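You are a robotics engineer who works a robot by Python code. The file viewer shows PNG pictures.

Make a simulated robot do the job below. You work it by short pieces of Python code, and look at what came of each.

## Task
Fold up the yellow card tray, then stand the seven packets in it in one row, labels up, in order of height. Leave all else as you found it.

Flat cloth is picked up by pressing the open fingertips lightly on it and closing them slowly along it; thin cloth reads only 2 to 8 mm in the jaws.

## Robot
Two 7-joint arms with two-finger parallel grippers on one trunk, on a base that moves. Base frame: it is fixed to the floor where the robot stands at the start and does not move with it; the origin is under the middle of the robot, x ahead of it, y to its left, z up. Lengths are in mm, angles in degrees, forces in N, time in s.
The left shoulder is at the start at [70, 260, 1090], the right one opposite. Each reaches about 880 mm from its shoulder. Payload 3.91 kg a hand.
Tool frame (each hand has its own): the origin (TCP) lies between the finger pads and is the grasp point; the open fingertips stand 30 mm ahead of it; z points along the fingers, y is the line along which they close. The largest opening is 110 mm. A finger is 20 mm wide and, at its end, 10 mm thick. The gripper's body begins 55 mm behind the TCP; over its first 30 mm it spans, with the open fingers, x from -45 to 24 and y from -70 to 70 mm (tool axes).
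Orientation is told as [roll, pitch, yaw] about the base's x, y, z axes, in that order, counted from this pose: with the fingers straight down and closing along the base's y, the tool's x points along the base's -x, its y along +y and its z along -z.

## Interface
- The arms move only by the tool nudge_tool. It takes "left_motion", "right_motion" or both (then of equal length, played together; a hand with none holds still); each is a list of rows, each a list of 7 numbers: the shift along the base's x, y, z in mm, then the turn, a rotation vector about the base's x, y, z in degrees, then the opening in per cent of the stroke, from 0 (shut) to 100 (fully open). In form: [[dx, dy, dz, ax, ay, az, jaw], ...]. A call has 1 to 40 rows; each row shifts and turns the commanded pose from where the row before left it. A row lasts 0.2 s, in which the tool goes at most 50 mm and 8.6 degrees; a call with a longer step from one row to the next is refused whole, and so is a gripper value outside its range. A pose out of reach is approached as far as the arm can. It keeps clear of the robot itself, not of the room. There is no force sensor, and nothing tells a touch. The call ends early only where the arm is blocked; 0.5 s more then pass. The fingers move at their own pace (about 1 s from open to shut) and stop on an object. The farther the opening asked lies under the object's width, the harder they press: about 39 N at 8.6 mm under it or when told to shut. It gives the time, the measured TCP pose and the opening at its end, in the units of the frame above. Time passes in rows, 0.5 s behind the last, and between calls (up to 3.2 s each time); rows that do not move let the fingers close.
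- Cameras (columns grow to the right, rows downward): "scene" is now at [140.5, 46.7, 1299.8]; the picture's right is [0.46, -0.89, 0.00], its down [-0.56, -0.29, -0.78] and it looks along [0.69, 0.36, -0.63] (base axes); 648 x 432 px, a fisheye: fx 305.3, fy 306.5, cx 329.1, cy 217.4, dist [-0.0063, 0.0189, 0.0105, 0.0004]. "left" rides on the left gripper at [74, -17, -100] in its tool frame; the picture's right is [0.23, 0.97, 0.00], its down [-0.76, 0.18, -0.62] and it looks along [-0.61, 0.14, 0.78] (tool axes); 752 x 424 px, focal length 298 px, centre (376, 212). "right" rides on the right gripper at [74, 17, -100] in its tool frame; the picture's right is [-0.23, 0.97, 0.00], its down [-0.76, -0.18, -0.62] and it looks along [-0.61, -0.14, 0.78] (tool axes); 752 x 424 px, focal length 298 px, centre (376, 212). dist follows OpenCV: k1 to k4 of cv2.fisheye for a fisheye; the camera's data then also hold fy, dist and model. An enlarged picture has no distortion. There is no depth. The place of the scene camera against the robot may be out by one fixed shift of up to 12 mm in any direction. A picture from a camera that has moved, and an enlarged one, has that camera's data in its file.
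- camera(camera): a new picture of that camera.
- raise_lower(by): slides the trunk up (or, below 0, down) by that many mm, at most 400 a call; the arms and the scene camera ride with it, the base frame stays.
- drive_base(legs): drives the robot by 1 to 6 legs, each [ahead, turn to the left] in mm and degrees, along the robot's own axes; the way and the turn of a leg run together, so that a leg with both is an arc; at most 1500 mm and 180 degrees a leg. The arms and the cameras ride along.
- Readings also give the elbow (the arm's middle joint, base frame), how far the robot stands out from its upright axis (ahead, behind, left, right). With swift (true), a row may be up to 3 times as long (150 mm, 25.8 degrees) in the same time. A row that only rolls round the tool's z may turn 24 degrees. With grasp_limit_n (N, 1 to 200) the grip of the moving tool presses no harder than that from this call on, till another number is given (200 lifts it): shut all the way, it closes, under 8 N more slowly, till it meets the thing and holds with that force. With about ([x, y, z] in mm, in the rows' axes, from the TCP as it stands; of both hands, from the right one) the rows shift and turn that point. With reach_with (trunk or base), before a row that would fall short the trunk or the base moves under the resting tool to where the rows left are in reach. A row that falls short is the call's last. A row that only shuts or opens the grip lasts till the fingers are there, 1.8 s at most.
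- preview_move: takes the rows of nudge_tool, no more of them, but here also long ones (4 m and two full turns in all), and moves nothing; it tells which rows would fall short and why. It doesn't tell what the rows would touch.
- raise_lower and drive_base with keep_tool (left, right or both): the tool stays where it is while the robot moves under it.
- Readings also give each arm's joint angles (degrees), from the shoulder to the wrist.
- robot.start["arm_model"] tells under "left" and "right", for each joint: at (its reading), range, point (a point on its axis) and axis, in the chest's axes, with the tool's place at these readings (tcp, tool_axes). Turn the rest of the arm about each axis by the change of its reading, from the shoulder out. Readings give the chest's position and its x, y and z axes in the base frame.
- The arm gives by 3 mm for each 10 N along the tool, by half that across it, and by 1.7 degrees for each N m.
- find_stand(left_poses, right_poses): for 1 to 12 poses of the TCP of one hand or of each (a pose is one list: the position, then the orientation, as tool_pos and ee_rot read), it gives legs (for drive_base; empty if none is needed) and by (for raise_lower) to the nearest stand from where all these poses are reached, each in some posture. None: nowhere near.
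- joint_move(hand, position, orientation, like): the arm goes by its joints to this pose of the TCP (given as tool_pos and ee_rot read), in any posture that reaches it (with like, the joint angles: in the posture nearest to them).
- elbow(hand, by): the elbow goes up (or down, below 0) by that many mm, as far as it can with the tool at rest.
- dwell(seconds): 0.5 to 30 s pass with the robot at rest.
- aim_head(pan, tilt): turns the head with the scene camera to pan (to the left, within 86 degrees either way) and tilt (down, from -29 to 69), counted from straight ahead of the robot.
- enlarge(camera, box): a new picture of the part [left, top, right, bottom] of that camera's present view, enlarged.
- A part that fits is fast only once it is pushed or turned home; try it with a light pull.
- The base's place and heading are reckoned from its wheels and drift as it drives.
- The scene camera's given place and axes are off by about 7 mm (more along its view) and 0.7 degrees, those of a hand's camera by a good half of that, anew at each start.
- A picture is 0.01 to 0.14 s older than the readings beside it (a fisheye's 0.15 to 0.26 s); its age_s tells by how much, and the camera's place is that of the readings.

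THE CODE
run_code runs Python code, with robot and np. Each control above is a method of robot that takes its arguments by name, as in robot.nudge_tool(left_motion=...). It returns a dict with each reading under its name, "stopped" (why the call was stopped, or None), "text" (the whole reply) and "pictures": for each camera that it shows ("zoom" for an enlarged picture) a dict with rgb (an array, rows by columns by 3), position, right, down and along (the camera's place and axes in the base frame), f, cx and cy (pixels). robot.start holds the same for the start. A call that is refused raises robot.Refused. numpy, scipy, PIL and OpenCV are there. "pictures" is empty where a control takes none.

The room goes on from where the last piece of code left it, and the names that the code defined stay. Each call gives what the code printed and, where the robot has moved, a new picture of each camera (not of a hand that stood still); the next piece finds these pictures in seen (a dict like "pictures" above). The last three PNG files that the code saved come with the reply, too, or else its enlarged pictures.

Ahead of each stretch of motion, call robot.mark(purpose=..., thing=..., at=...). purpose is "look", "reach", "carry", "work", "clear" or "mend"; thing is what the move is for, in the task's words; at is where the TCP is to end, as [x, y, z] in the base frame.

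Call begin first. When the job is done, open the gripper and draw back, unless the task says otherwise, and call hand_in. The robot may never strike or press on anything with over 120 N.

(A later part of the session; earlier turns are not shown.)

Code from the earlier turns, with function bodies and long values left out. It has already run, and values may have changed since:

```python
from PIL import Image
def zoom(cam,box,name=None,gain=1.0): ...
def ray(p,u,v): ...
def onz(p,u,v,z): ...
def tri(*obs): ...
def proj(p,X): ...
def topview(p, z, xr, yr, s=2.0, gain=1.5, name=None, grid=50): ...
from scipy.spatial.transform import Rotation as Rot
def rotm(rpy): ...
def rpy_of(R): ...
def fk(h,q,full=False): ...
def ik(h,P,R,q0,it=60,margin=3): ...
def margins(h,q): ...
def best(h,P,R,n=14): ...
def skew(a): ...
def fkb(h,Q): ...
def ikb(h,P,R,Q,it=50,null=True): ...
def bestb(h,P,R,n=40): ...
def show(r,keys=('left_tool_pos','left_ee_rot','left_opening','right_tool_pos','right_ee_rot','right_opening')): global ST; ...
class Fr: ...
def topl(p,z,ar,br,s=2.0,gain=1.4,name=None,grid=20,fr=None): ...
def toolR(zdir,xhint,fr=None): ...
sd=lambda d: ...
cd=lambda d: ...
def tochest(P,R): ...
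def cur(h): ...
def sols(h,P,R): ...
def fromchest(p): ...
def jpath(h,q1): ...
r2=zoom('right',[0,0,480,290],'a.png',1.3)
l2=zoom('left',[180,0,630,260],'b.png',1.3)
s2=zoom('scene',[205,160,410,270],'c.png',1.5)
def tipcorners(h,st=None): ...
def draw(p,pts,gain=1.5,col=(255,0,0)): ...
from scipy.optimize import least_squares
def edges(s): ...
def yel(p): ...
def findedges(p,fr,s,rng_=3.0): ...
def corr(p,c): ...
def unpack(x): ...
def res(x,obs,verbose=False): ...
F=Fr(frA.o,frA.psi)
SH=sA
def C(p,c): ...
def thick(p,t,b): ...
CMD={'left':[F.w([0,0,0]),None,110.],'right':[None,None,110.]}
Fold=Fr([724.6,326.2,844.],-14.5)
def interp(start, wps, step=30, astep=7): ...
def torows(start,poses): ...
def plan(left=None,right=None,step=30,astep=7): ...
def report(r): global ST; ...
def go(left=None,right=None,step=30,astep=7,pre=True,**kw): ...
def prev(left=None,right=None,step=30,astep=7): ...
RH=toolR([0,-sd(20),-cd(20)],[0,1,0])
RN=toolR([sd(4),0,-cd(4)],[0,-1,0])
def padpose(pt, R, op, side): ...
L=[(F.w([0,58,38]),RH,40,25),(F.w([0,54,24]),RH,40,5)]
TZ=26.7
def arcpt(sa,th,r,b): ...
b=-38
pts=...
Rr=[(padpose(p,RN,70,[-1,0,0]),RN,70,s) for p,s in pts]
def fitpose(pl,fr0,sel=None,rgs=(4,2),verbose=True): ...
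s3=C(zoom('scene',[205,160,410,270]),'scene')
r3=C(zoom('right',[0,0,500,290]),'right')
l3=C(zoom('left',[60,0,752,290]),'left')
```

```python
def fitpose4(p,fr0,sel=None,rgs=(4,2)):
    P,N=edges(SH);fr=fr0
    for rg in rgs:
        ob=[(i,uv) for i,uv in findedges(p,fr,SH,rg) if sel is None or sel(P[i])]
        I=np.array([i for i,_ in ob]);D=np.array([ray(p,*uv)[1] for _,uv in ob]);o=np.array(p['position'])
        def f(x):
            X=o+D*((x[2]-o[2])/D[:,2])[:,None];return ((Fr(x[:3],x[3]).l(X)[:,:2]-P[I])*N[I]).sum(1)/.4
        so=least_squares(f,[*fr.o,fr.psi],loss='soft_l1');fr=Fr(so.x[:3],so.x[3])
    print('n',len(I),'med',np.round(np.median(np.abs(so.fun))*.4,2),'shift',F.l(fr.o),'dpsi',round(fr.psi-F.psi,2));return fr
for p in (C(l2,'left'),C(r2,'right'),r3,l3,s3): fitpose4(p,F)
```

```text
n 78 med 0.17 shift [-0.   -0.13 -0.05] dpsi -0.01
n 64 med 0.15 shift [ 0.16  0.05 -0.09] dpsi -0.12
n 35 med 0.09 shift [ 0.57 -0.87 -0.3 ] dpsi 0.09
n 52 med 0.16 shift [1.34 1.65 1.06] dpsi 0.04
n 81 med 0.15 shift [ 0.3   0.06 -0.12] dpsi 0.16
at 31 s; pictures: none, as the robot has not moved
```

```python
TZ=25.6
pts=[([-118,b,6],15),([-118,b,-5.6],5),([-118,b,-5.6],5),([-111.6,b,-5.6],2.2)]
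Rr=[(padpose(p,RN,70,[-1,0,0]),RN,70,s) for p,s in pts]
robot.mark(purpose='mend',thing='near long wall of the yellow card tray',at=Rr[-1][0].tolist())
r=go(right=Rr)
def tipnow(h,side):
    P,R=cur(h);y=R[:,1]*np.sign(R[:,1]@(F.R@np.array(side,float)));return F.l(P+TZ*R[:,2]+y*ST[h+'_opening']/2)
print('tip',tipnow('right',[-1,0,0]))
s3=C(zoom('scene',[205,160,410,270]),'scene');r3=C(zoom('right',[0,0,500,290]),'right')
for p in (s3,r3): fitpose4(p,F)
zoom('right',[410,110,510,200],'a.png',1.8);zoom('scene',[305,240,345,270],'b.png',1.8);
```

```text
stopped: None t 33.0
left at [ 1.2 54.5 28.5] err [1.2 0.5 4.5] rot err [ 0.3 -0.2 -0.1] open 39.7 q [95, 21, -122, 103, -40, 1, 81]
right at [-84.2 -37.5  26.5] err [-5.7  0.5  4.2] rot err [-0.   1.5  0.3] open 71.3 q [95, -4, -118, 106, -63, -4, 106]
tip [-118.7   -37.72   -0.6 ]
n 74 med 0.17 shift [0.24 0.07 0.21] dpsi 0.18
n 33 med 0.09 shift [ 0.28 -1.09 -0.23] dpsi 0.15
at 33 s; pictures: scene, right, a.png, b.png
```

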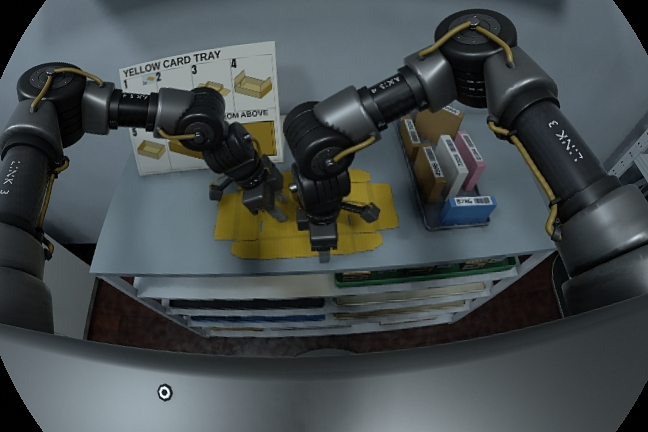

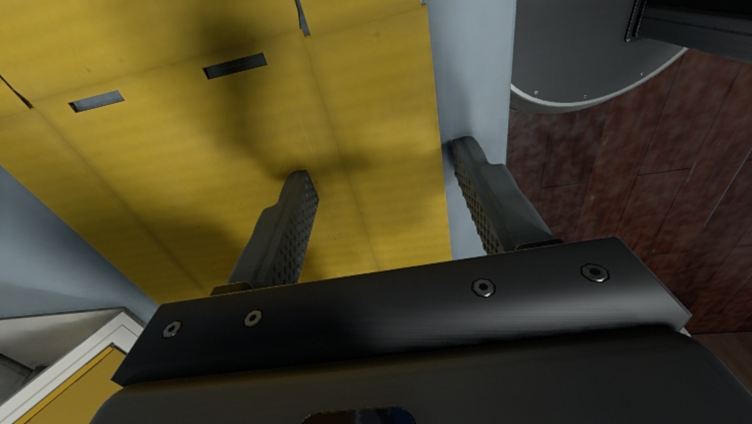

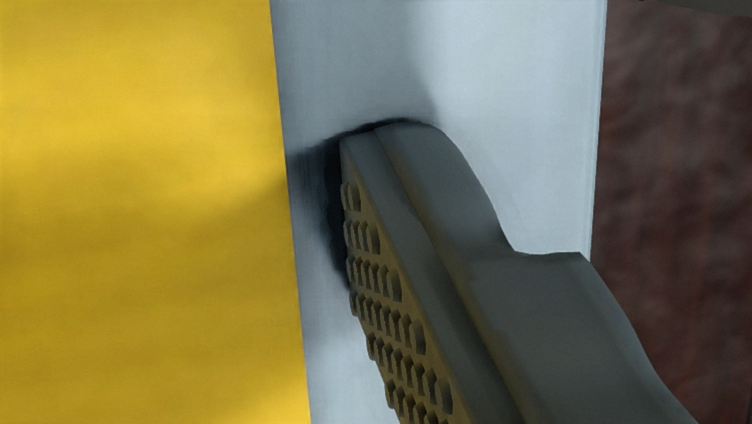

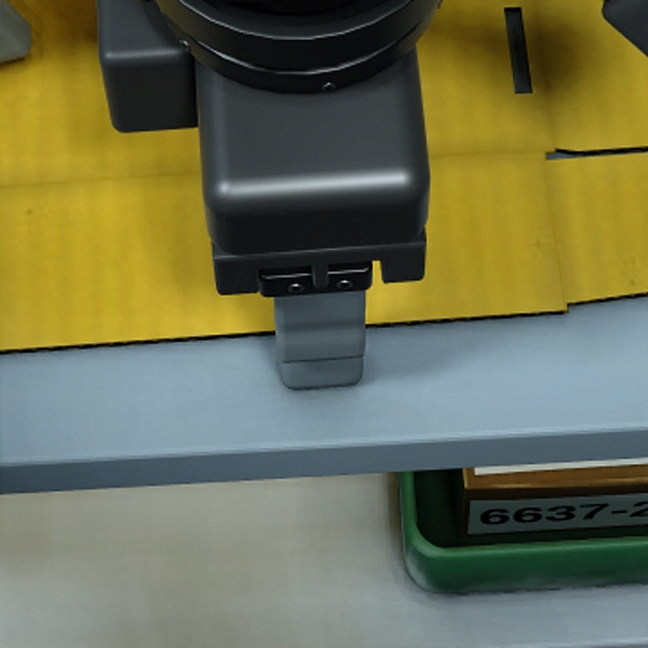

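```python
pts=[([-111.6,b,-1.9],2),([-111.6,b,-1.9],2)]
Rr=[(padpose(p,RN,70,[-1,0,0]),RN,70,s) for p,s in pts]
robot.mark(purpose='work',thing='near long wall of the yellow card tray',at=Rr[-1][0].tolist())
r=go(right=Rr)
print('tip',tipnow('right',[-1,0,0]))
s3=C(zoom('scene',[205,160,410,270]),'scene');r3=C(zoom('right',[0,0,500,290]),'right')
for p in (s3,r3): fitpose4(p,F)
zoom('right',[410,110,510,200],'a.png',1.8);
```

```text
stopped: None t 33.7
left at [ 1.2 54.5 28.5] err [1.2 0.5 4.5] rot err [ 0.3 -0.  -0.1] open 39.7 q [95, 21, -122, 103, -40, 1, 82]
right at [-79.8 -36.4  27.7] err [-1.4  1.6  1.7] rot err [0.1 0.8 0.2] open 70.6 q [95, -4, -118, 106, -63, -5, 106]
tip [-113.66  -36.51    0.2 ]
n 72 med 0.19 shift [ 0.8  -0.06 -0.38] dpsi 0.12
n 29 med 0.08 shift [ 0.43 -1.52 -0.6 ] dpsi 0.1
at 34 s; pictures: scene, right, a.png
```

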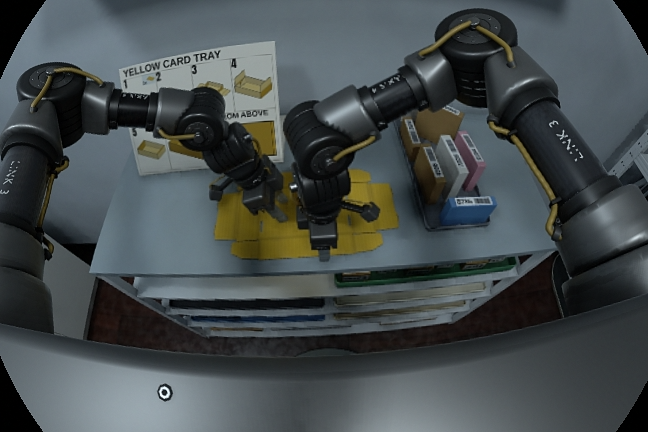

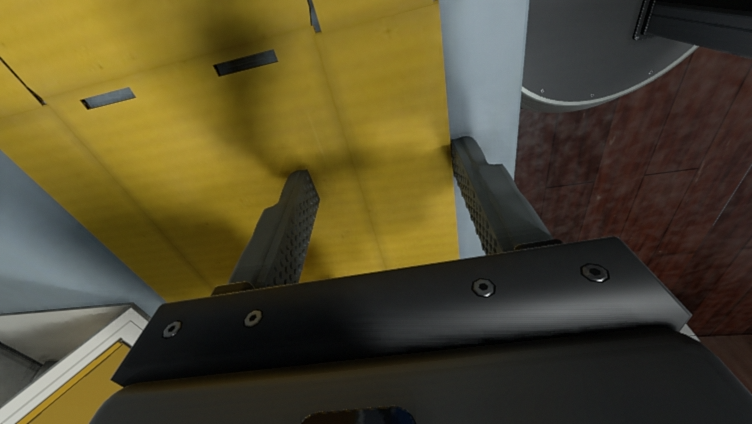

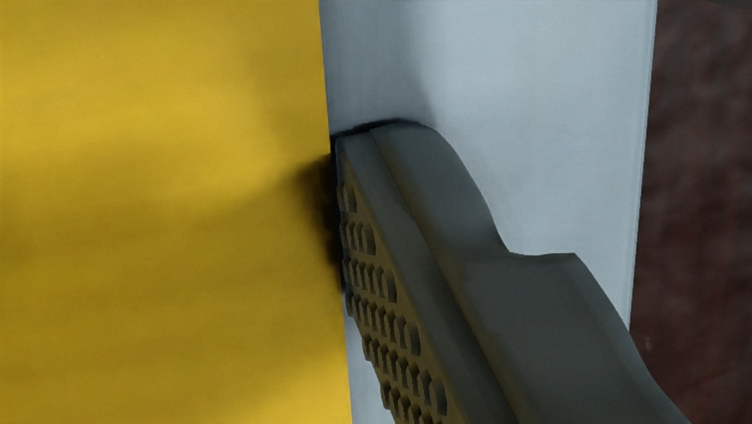

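```python
F=Fr(F.w([0.6,0,0]),F.psi+0.12)
TZ=28.3
pts=[(arcpt(-1,t,r,b),3) for t,r in ((-3,44.7),(-1.5,44.6),(0.5,44.6),(3,44.6),(6,44.6),(9,44.6),(12,44.6),(15,44.5),(18,44.5),(21,44.4),(24,44.4),(27,44.3),(30,44.3))]
Rr=[(padpose(p,RN,70,[-1,0,0]),RN,70,s) for p,s in pts]
robot.mark(purpose='work',thing='near long wall of the yellow card tray',at=Rr[-1][0].tolist())
r=go(right=Rr)
print('tip',tipnow('right',[-1,0,0]))
s3=C(zoom('scene',[205,160,410,270],'b.png',1.5),'scene')
notnear=lambda P:P[0]>-66
fitpose4(s3,F,notnear)
zoom('right',[410,110,510,200],'a.png',1.8);
```

```text
stopped: None t 36.8
left at [ 0.8 53.2 28.4] err [ 1.3 -0.8  4.4] rot err [ 0.2 -0.2  0.1] open 39.9 q [95, 21, -122, 103, -40, 0, 82]
right at [-71.7 -37.   52.1] err [0.3 1.  0.8] rot err [-0.2  0.1  0. ] open 70.0 q [98, -3, -116, 107, -63, -3, 107]
tip [-104.66  -37.07   21.52]
n 51 med 0.2 shift [ 0.96 -0.21  0.1 ] dpsi 0.5
at 37 s; pictures: scene, right, b.png, a.png
```

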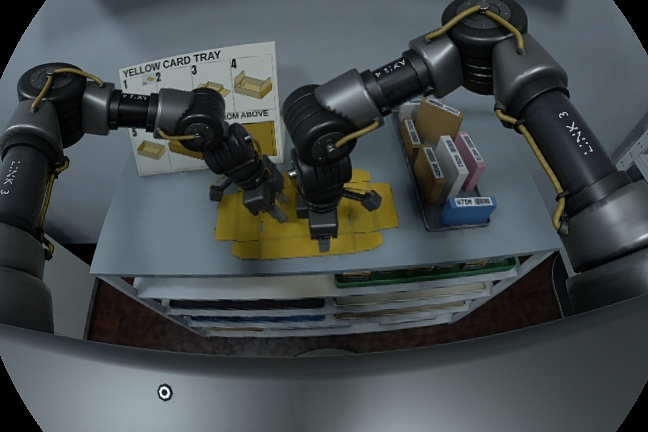

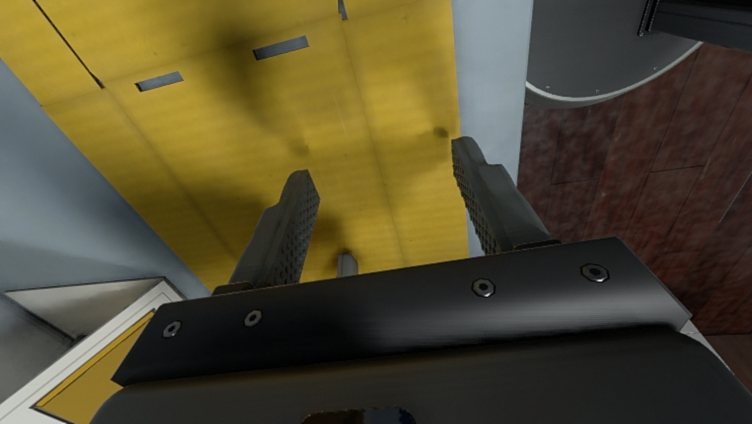

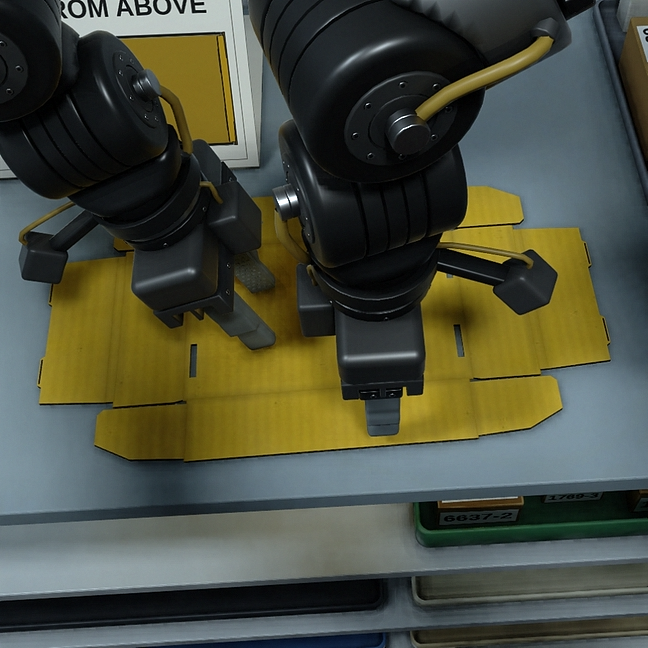

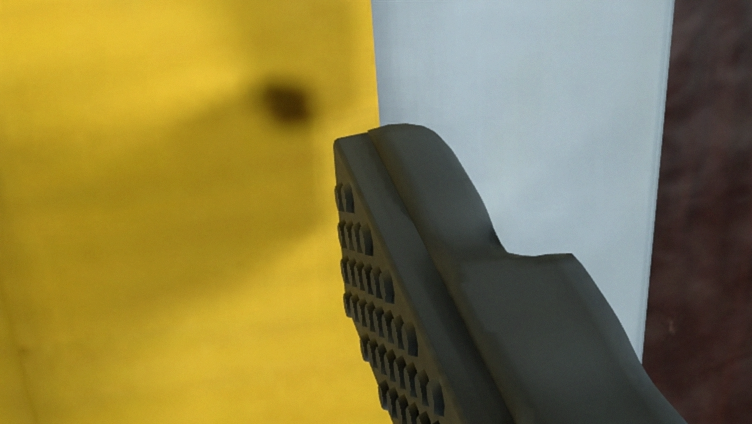

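```python
r3=C(zoom('right',[0,0,500,290]),'right');l3=C(zoom('left',[60,0,752,290]),'left')
fr=fitpose4(s3,F,notnear);fr_r=fitpose4(r3,F,notnear);fr_l=fitpose4(l3,F,notnear)
P,N=edges(SH)
for p,f_ in ((s3,fr),(r3,fr_r),(l3,fr_l)):
    print([ (int(P[i][1]),round(float(f_.l(onz(p,*uv,f_.o[2]))[0]),1)) for i,uv in findedges(p,f_,SH,4) if P[i][0]<-110], f_.l(p['position']))
zoom('scene',[225,232,285,268],'a.png',1.7);zoom('scene',[340,225,400,265],'b.png',1.7);
```

```text
n 51 med 0.2 shift [ 0.96 -0.21  0.1 ] dpsi 0.5
n 25 med 0.09 shift [ 1.34 -1.3  -0.57] dpsi 0.61
n 33 med 0.18 shift [1.48 0.78 1.09] dpsi 0.59
[(-92, -113.9), (-77, -114.0), (-63, -114.0), (-49, -114.0), (-35, -114.1), (-21, -114.0), (-7, -114.1), (7, -114.2), (21, -114.1), (35, -114.2), (49, -114.5), (63, -113.9), (77, -114.2), (92, -114.4)] [-378.65  -24.32  569.52]
[(-92, -114.5), (-77, -114.5), (-63, -114.5), (-49, -114.5), (-35, -114.5), (7, -113.1), (21, -114.5), (35, -114.5), (49, -114.5), (63, -114.6)] [ -96.56 -111.    155.66]
[(-92, -115.4), (-77, -115.6), (-63, -115.2), (-49, -115.2), (-35, -115.4), (-21, -115.2), (-7, -115.2), (7, -115.1), (21, -115.1), (35, -115.0), (49, -115.0), (63, -115.0), (77, -114.9)] [-18.72 162.57  99.69]
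at 37 s; pictures: a.png, b.png
```

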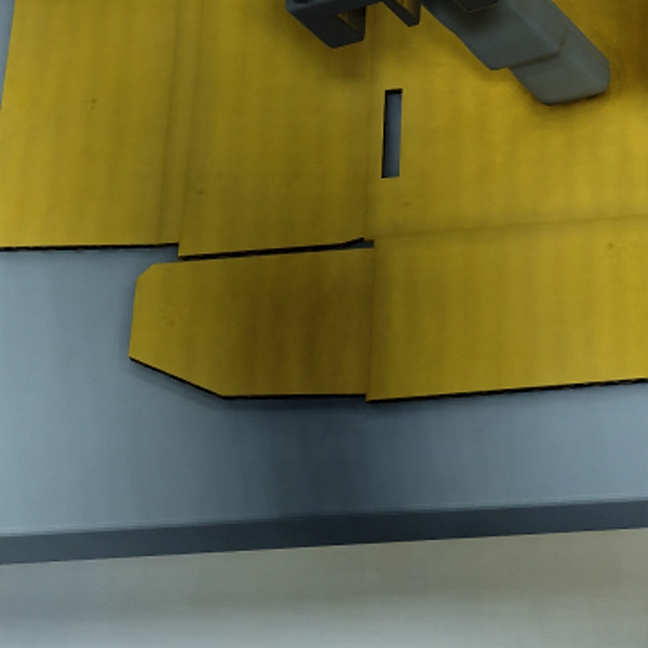

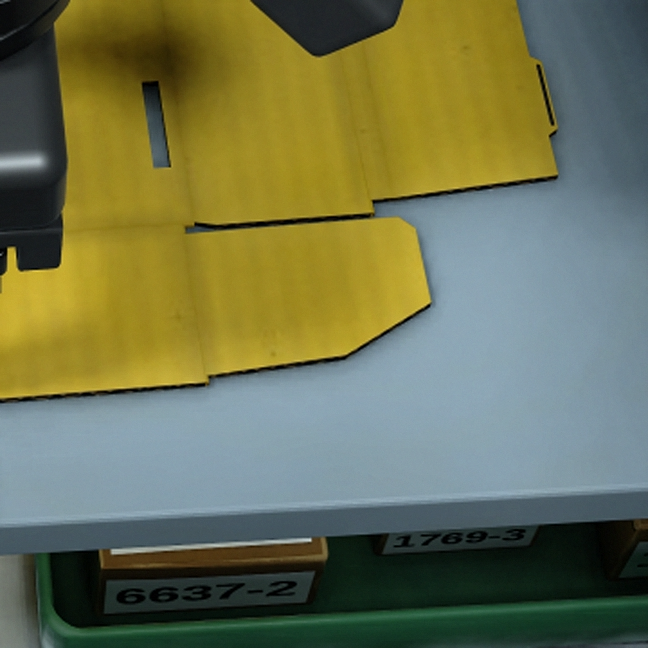

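```python
Fprev=F
F=Fr([fr.o[0],fr.o[1],F.o[2]],fr.psi)
RN=toolR([sd(3.5),0,-cd(3.5)],[0,-1,0]);b=-30
Lp=CMD['left'][0]+[0,0,-4.5]
pts=[([-118,b,6],12),([-118,b,-4.1],5),([-118,b,-4.1],5),([-109.8,b,-4.1],2.8),([-109.8,b,-4.1],5),([-109.8,b,-4.1],5)]
Rr=[(padpose(p,RN,76,[-1,0,0]),RN,76,s) for p,s in pts]
robot.mark(purpose='mend',thing='near long wall of the yellow card tray',at=Rr[-1][0].tolist())
r=go(left=[(Lp,None,None,2)],right=Rr)
def status(side=[-1,0,0],h='right',sel=notnear):
    print('tip',tipnow(h,side))
    s3=C(zoom('scene',[205,160,410,270]),'scene');fr=fitpose4(s3,F,sel)
    P,N=edges(SH)
    e=[fr.l(onz(s3,*uv,fr.o[2]))[0] for i,uv in findedges(s3,fr,SH,8) if P[i][0]<-110]
    print('edge',np.round(e,1));return fr
fr=status()
zoom('right',[410,110,510,200],'a.png',1.8)
Rr=[(padpose(p,RN,76,[-1,0,0]),RN,76,4) for p in ([-109.7,b,-1],[-109.5,b,2],[-109.2,b,5])]
robot.mark(purpose='work',thing='near long wall of the yellow card tray',at=Rr[-1][0].tolist())
r=go(right=Rr)
fr=status()
zoom('right',[410,110,510,200],'b.png',1.8);zoom('scene',[205,160,410,270],'c.png',1.5);
```

```text
stopped: None t 39.1
left at [ 0.3 53.6 28.3] err [ 1.3 -0.7  8.8] rot err [-0.  -0.3  0. ] open 39.9 q [94, 21, -122, 103, -40, 0, 81]
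right at [-76.8 -30.1  28.1] err [-3.2 -0.1  1.7] rot err [ 0.1  0.4 -0. ] open 76.4 q [95, -5, -118, 104, -62, -4, 105]
tip [-113.4   -30.06   -2.19]
n 50 med 0.24 shift [ 0.08 -0.07  0.17] dpsi 0.05
edge [-114.  -114.1 -114.  -114.1 -114.  -114.1 -114.  -114.1 -114.  -114.
 -114.1 -114.1]
stopped: None t 40.0
left at [ 0.8 53.4 28.3] err [ 1.7 -0.9  8.8] rot err [-0.  -0.3  0.2] open 39.6 q [94, 21, -122, 103, -40, 0, 81]
right at [-74.5 -30.4  34.2] err [-1.5 -0.4 -1.3] rot err [-0.1  0.2  0.1] open 76.3 q [96, -4, -117, 104, -63, -4, 105]
tip [-110.91  -30.49    3.79]
n 53 med 0.18 shift [ 0.44 -0.1   0.1 ] dpsi 0.3
edge [-110.8 -110.7 -110.7 -110.8 -110.6 -110.7 -110.8 -110.6 -110.7 -110.7
 -110.7 -110.7]
at 40 s; pictures: scene, right, a.png, b.png, c.png
```

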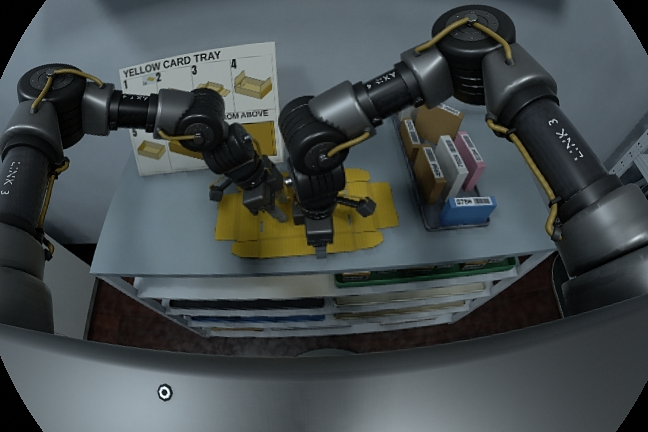

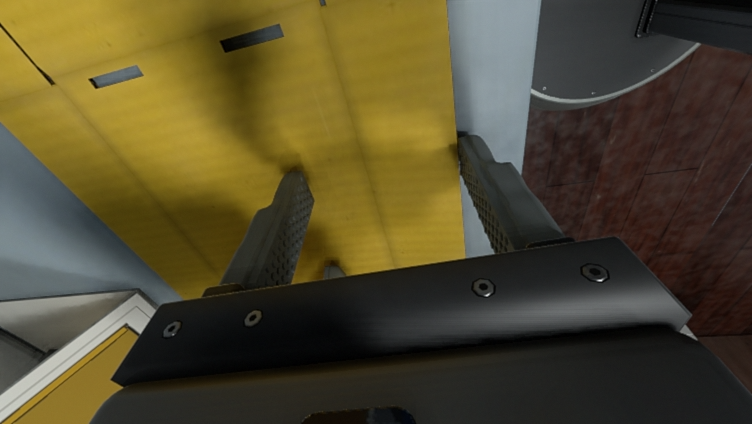

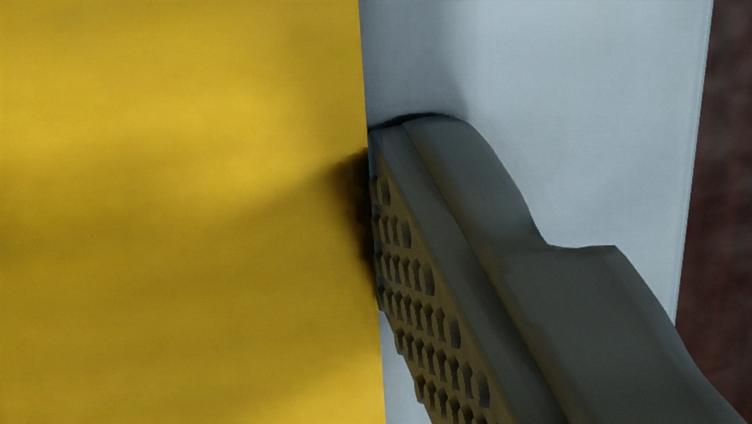

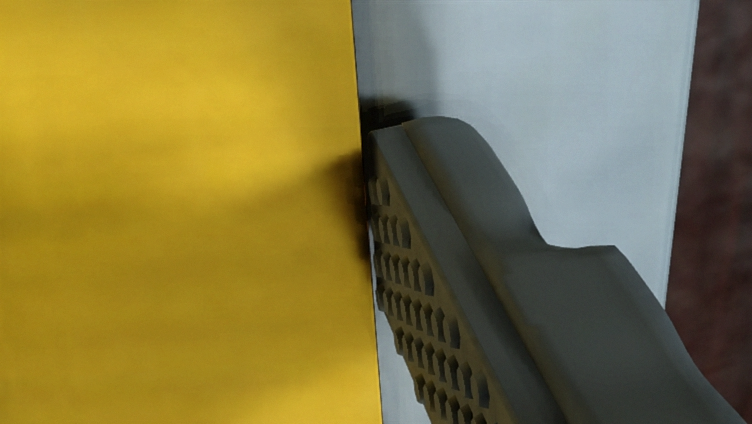

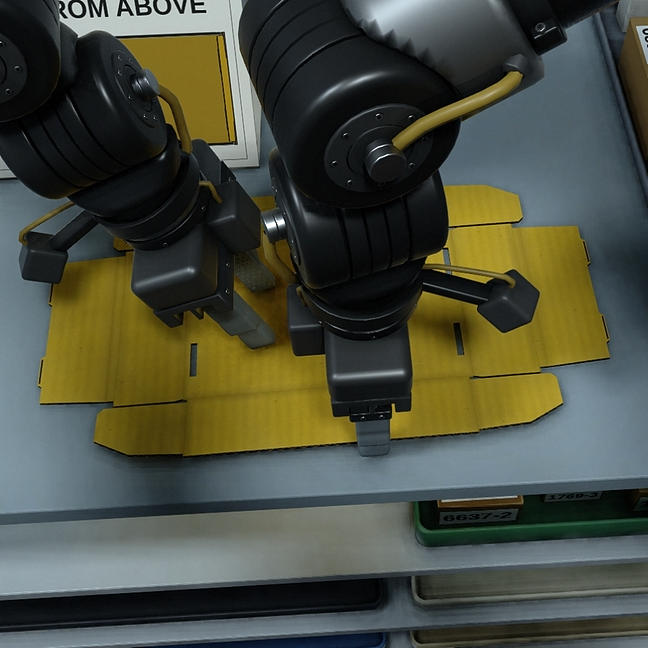

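```python
pts=[arcpt(-1,t,r,b) for t,r in ((14,42.6),(20,42.3),(26,42),(32,41.8),(38,41.5),(44,41.2),(50,41),(56,41))]
Rr=[(padpose(p,RN,76,[-1,0,0]),RN,76,6) for p in pts]
robot.mark(purpose='work',thing='near long wall of the yellow card tray',at=Rr[-1][0].tolist())
r=go(right=Rr)
fr=status()
zoom('right',[410,110,510,200],'b.png',1.8);zoom('scene',[205,160,410,270],'c.png',1.5);zoom('left',[100,60,330,260],'a.png',1.5);
```

```text
stopped: None t 42.1
left at [ 0.7 53.5 28.2] err [ 1.7 -0.8  8.7] rot err [-0.  -0.2  0.2] open 39.6 q [94, 21, -122, 103, -40, 0, 81]
right at [-53.6 -30.   62.9] err [-0.3  0.  -0.1] rot err [-0.  -0.1 -0.2] open 76.1 q [100, -4, -116, 102, -63, 1, 103]
tip [-89.77 -29.82  32.3 ]
n 58 med 0.21 shift [ 1.28 -0.18  0.44] dpsi 0.75
edge [-114.6 -114.6 -114.7 -114.6 -114.6 -114.6 -114.5 -114.5 -114.5 -114.7
 -114.7 -114.7 -114.7 -114.6]
at 42 s; pictures: scene, right, b.png, c.png, a.png
```

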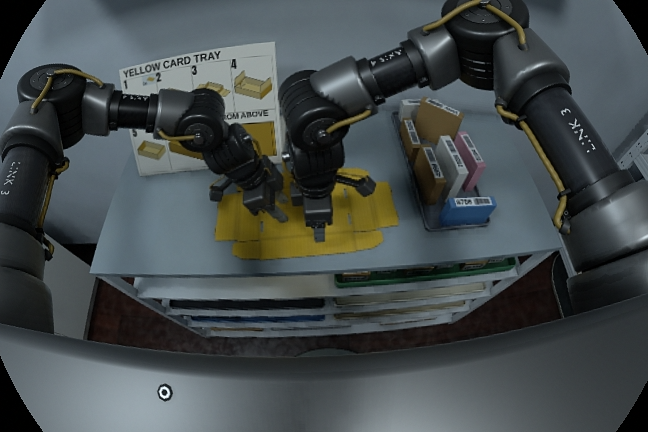

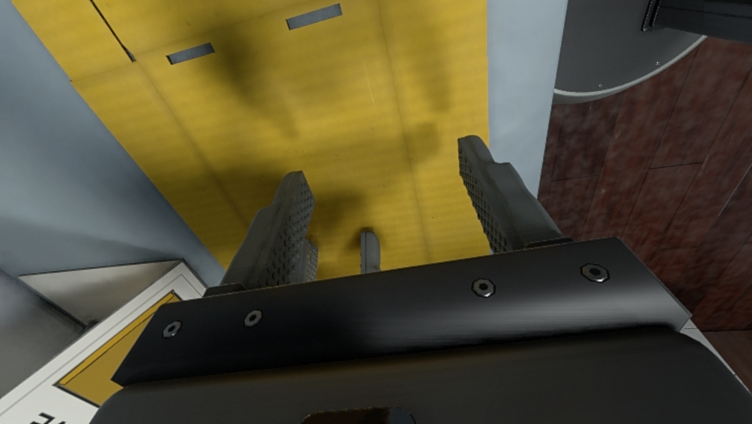

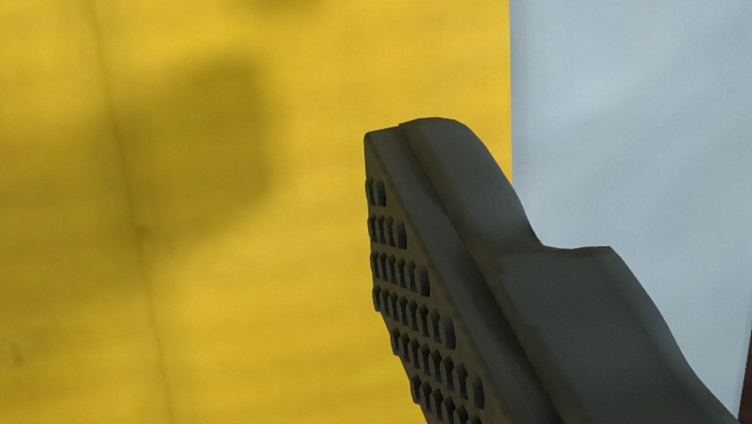

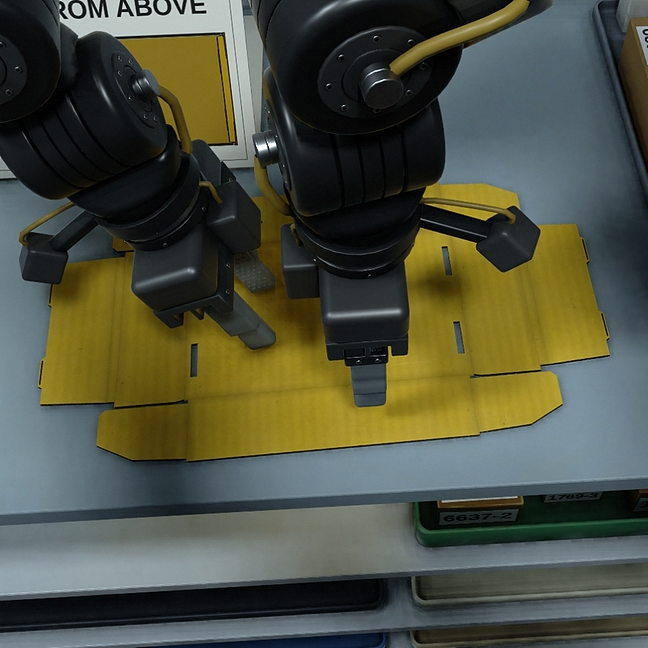

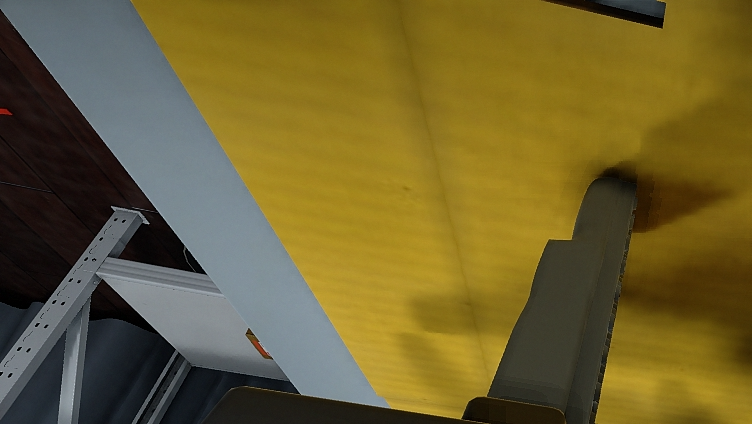

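```python
F=Fr([fr.o[0],fr.o[1],F.o[2]],fr.psi)
s3=C(zoom('scene',[205,160,410,270]),'scene')
topl(s3,-3,(-190,-90),(-200,200),3,1.6,'a.png',10)
print(F.o,F.psi, F.l(ST['chest position']))
RH=CMD['left'][1]
RN=toolR([sd(25),0,-cd(25)],[0,-1,0])
def ramp(th,s=14,lean=25,r=46.5,a0=0,b=-25,sa=-1):
    return [a0+sa*(66.5+r*cd(th)-s*sd(lean)),b,-1.5+r*sd(th)-s*cd(lean)]
D=-55
Rr=[(padpose([D-122,-25,25],RN,70,[-1,0,0]),RN,70,20),(padpose([D-115,-25,-15],RN,70,[-1,0,0]),RN,70,12)]
L=[(CMD['left'][0]+F.R@[D,0,3],None,None,12)]
prev(L,Rr)
print(sols('right',Rr[-1][0],RN))
```

```text
[725.61 324.04 845.36] -12.846553980368281 [-500.33   -9.01  385.54]
10 rows
every row is in reach
[]
at 42 s; pictures: scene, a.png
```

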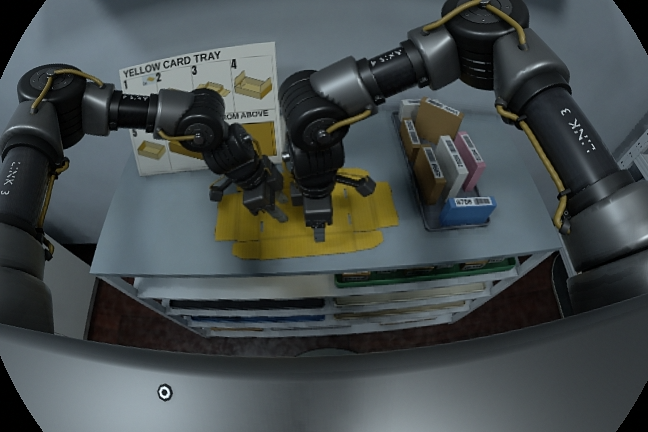

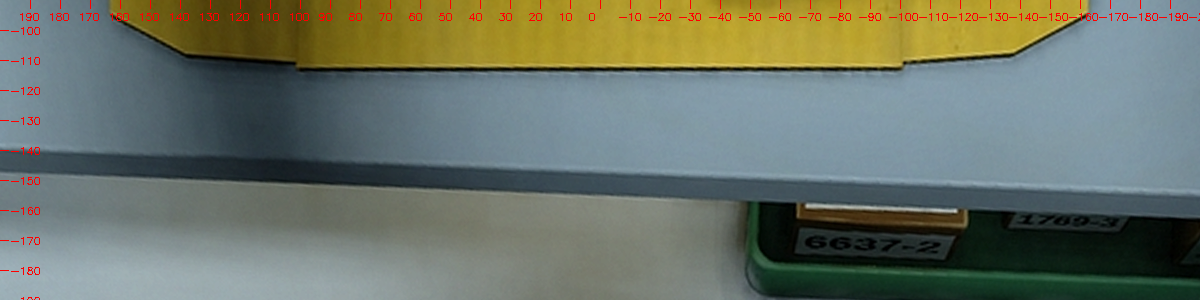

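```python
for lean in (10,15,20,25):
  for tb in (0,10,20):
    Rx=Rot.from_rotvec(F.R@[np.radians(tb),0,0]).as_matrix()@toolR([sd(lean),0,-cd(lean)],[0,-1,0])
    print(lean,tb,np.round(F.R.T@Rx[:,2],2),sols('right',padpose([D-115,-25,-15],Rx,70,[-1,0,0]),Rx))
```

```text
10 0 [ 0.17  0.   -0.98] [(12, [94, -11, -119, 117, -67, -18, 123])]
10 10 [ 0.17  0.17 -0.97] [(22, [90, -1, -117, 122, -62, -27, 117])]
10 20 [ 0.17  0.34 -0.93] [(19, [82, 10, -110, 125, -59, -34, 105]), (2, [3, -6, -38, 126, 19, -113, -70])]
15 0 [ 0.26 -0.   -0.97] [(9, [95, -14, -121, 120, -68, -22, 129])]
15 10 [ 0.26  0.17 -0.95] [(18, [92, -5, -119, 125, -64, -33, 125])]
15 20 [ 0.26  0.33 -0.91] [(16, [84, 7, -113, 128, -61, -41, 112]), (7, [-5, -14, -27, 128, -6, -108, -61]), (6, [13, 6, -58, 128, 40, -109, -66])]
20 0 [ 0.34 -0.   -0.94] [(5, [96, -18, -123, 122, -72, -27, 137])]
20 10 [ 0.34  0.16 -0.93] [(13, [93, -10, -123, 127, -67, -38, 134]), (3, [20, 8, -66, 128, 20, -112, -41])]
20 20 [ 0.34  0.32 -0.88] [(14, [87, 2, -119, 130, -62, -48, 122]), (11, [-3, -5, -36, 131, 0, -104, -54]), (8, [40, 14, -97, 130, 76, -105, -58])]
25 0 [ 0.42 -0.   -0.91] []
25 10 [ 0.42  0.16 -0.89] [(6, [95, -17, -126, 129, -72, -42, 146]), (6, [16, 8, -61, 130, 2, -109, -29])]
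25 20 [ 0.42  0.31 -0.85] [(12, [92, -8, -128, 132, -63, -54, 137]), (12, [-5, -4, -34, 132, -15, -99, -42]), (12, [34, 17, -91, 132, 53, -99, -42])]
at 42 s; pictures: none, as the robot has not moved
```

```python
def Rlean(lean,tilt,hand='right',fr=None):
    sg=1 if hand=='right' else -1
    z0=np.array([sd(lean),0,-cd(lean)]);return toolR(cd(tilt)*z0+sd(tilt)*np.array([0,sg,0]),[0,-sg,0],fr)
RN=Rlean(20,12)
D=-55;b=-22
Rr=[(padpose([D-124,b,25],RN,70,[-1,0,0]),RN,70,18),(padpose([D-118,b,-15],RN,70,[-1,0,0]),RN,70,12)]
L0=CMD['left'][0].copy()
L=[(L0+F.R@[0,0,3],None,None,12),(L0+F.R@[D,0,3],None,None,12),(L0+F.R@[D,0,0],None,None,12)]
print(sols('right',Rr[-1][0],RN));prev(L,Rr)
robot.mark(purpose='mend',thing='yellow card tray',at=L[-1][0].tolist())
r=go(L,Rr)
Fold=F
s3=C(zoom('scene',[205,170,410,290],'a.png',1.5),'scene')
fr=fitpose4(s3,Fr(F.w([D,0,0]),F.psi),None,(6,3,2))
```

```text
[(15, [92, -8, -122, 128, -66, -40, 128]), (5, [9, 3, -52, 128, 5, -110, -46]), (4, [32, 12, -84, 128, 47, -111, -50])]
10 rows
every row is in reach
stopped: None t 44.7
left at [-53.4  53.3  28.4] err [ 3.1 -1.1  8.9] rot err [-0.1 -0.3  0. ] open 38.8 q [94, 22, -122, 114, -40, -8, 87]
right at [-149.1  -27.4   21.6] err [ 0.5  0.5 -1.3] rot err [ 0.   0.  -0.3] open 70.0 q [93, -9, -123, 128, -65, -40, 128]
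n 18 med 0.11 shift [-46.73  -2.13   1.11] dpsi 1.51
at 45 s; pictures: scene, right, left, a.png
```

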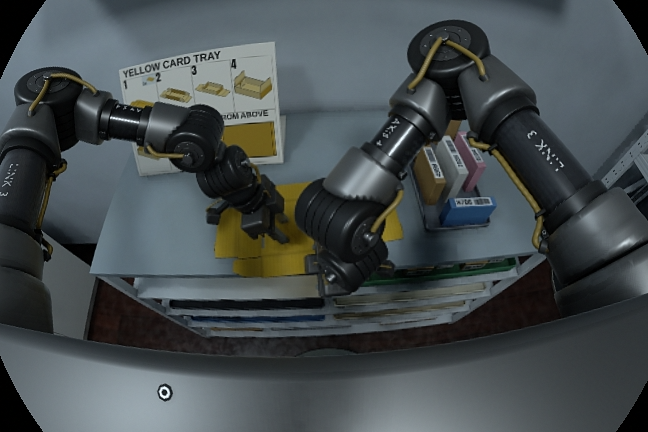

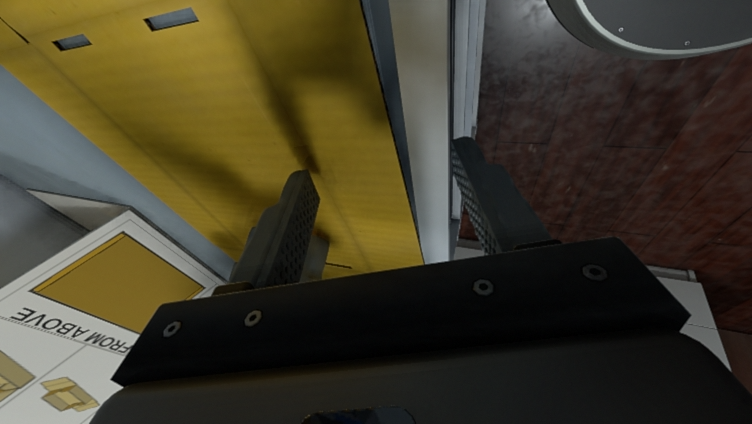

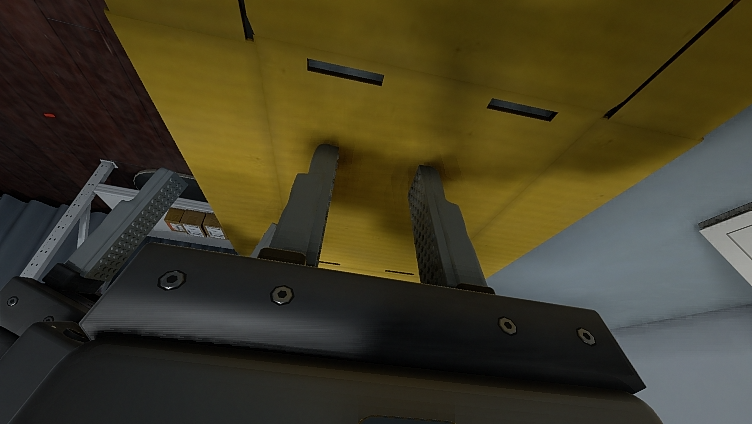

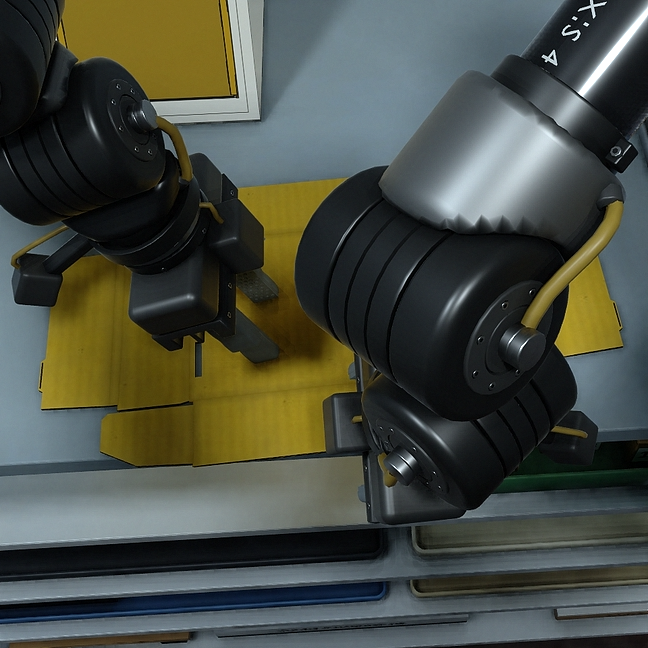

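```python
r3=C(zoom('right',[0,0,500,290]),'right');l3=C(zoom('left',[60,0,752,290]),'left')
g=Fr(F.w([-43,-1,0]),F.psi+2)
frs=[fitpose4(p,g,None,(8,4,2)) for p in (s3,r3,l3)]
a=topl(s3,0,(-200,90),(-220,220),2,1.5);c=topl(r3,0,(-200,90),(-220,220),2,1.5)
Image.fromarray(np.vstack([a,c])).save('a.png')
```

```text
n 43 med 0.15 shift [-37.72  -1.96   0.8 ] dpsi 1.17
n 50 med 0.23 shift [-37.87  -3.43  -0.45] dpsi 1.01
n 50 med 0.18 shift [-35.81  -2.47  -0.09] dpsi 1.11
at 45 s; pictures: a.png
```

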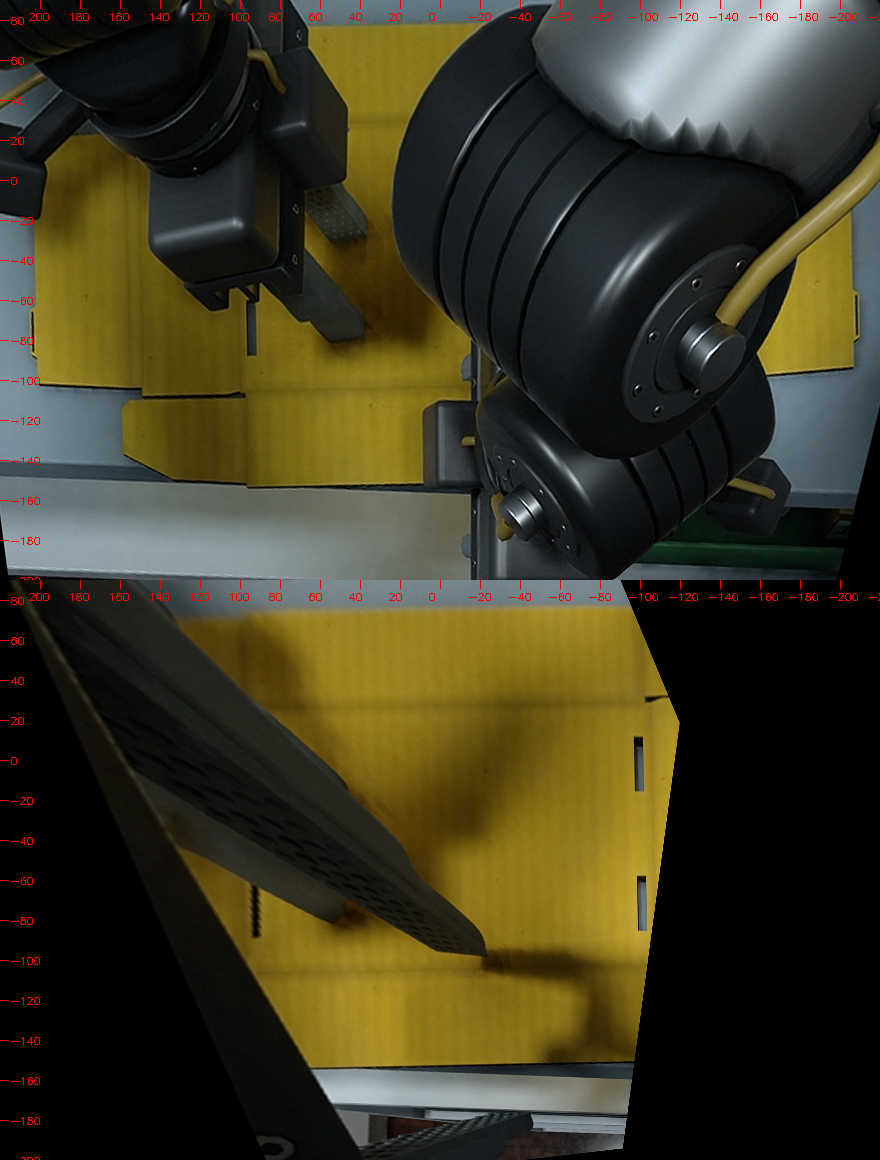

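```python
L0=CMD['left'][0].copy()
L=[(L0+F.R@[2,0,13],None,None,13),(L0+F.R@[30,0,13],None,None,15),(L0+F.R@[30,0,3],None,None,6),(L0+F.R@[30,0,2],None,None,6),(L0+F.R@[5,0,1],None,None,6),(L0+F.R@[7,0,0],None,None,6)]
robot.mark(purpose='mend',thing='yellow card tray',at=L[-1][0].tolist())
r=go(L)
s3=C(zoom('scene',[205,170,410,290],'a.png',1.5),'scene');r3=C(zoom('right',[0,0,500,290]),'right');l3=C(zoom('left',[60,0,752,290]),'left')
g=Fr(F.w([-56,-3,0]),F.psi+1.5)
frs=[fitpose4(p,g,None,(8,4,2)) for p in (s3,r3,l3)]
```

```text
stopped: None t 47.4
left at [-47.   54.5  28.7] err [2.5 0.  9.2] rot err [-0.2 -0.4 -0. ] open 38.8 q [94, 22, -121, 113, -41, -7, 86]
right at [-149.1  -27.2   21.9] err [ 0.5  0.7 -1. ] rot err [ 0.  0. -0.] open 70.0 q [92, -9, -123, 128, -65, -40, 128]
n 50 med 0.16 shift [-52.21  -2.05   0.68] dpsi 2.0
n 49 med 0.18 shift [-52.65  -3.45  -0.32] dpsi 1.89
n 50 med 0.13 shift [-50.37  -2.02   0.15] dpsi 1.81
at 47 s; pictures: scene, left, a.png
```

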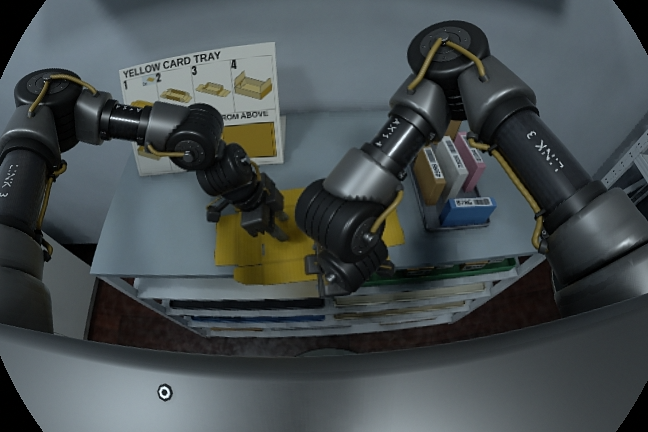

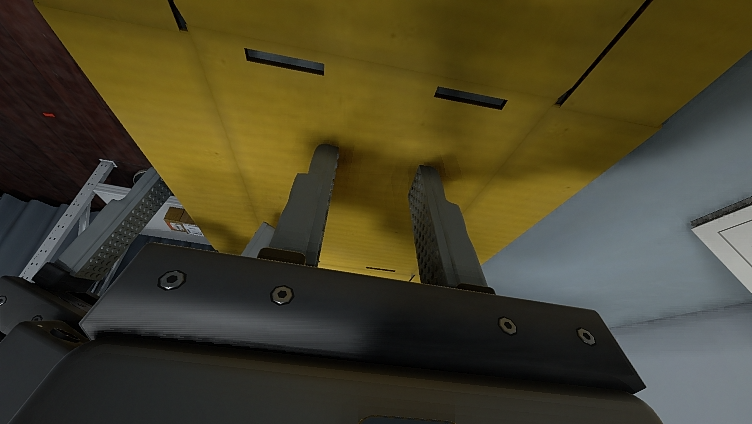

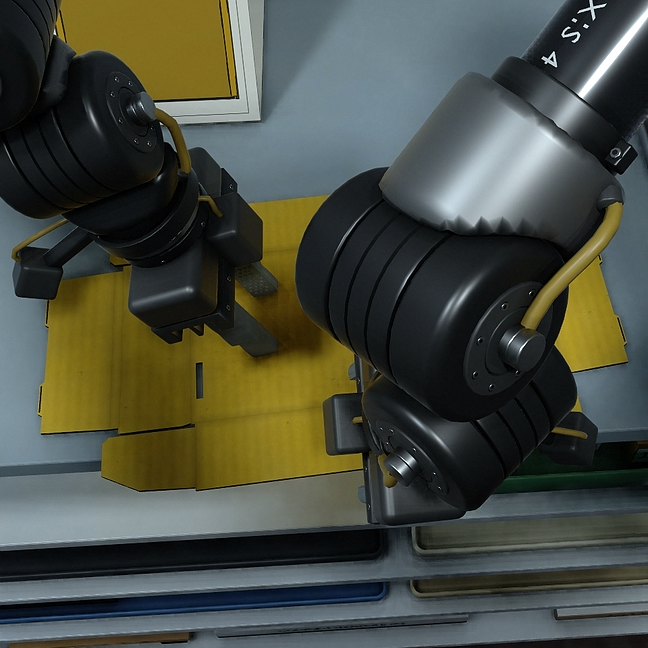

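```python
FT=F  # table edge in this frame: a=-146.3+0.033*b
F=Fr(F.w([-52.4,-2.6,0]),F.psi+1.95)
RN=Rlean(20,12);b=-20
pts=[ramp(-2,lean=20,r=47,b=b)]+[ramp(t,lean=20,r=rr,b=b) for t,rr in ((0,45.5),(4,45),(10,45),(17,45),(24,45),(31,45),(38,45),(45,45),(52,45))]
Rr=[(padpose(p,RN,70,[-1,0,0]),RN,70,6) for p in pts]
robot.mark(purpose='work',thing='near long wall of the yellow card tray',at=Rr[-1][0].tolist())
r=go(right=Rr)
print(tipnow('right',[-1,0,0]))
s3=C(zoom('scene',[205,170,410,290],'a.png',1.5),'scene');fr=fitpose4(s3,F,notnear)
robot.camera(camera='left');zoom('left',[0,0,500,290],'b.png',1.5);
```

```text
stopped: None t 50.3
left at [ 7.4 56.5 28.7] err [ 2.6 -0.4  9.2] rot err [-0.1 -0.4  0.1] open 38.8 q [94, 22, -121, 113, -41, -7, 86]
right at [-67.9 -25.8  58.8] err [-1.9  0.1  0. ] rot err [-0.1  0.6  0.2] open 71.0 q [97, -3, -118, 127, -62, -33, 119]
[-92.2  -20.01  20.92]
n 33 med 0.11 shift [0.66 0.09 0.63] dpsi 0.38
at 50 s; pictures: scene, right, a.png, b.png
```

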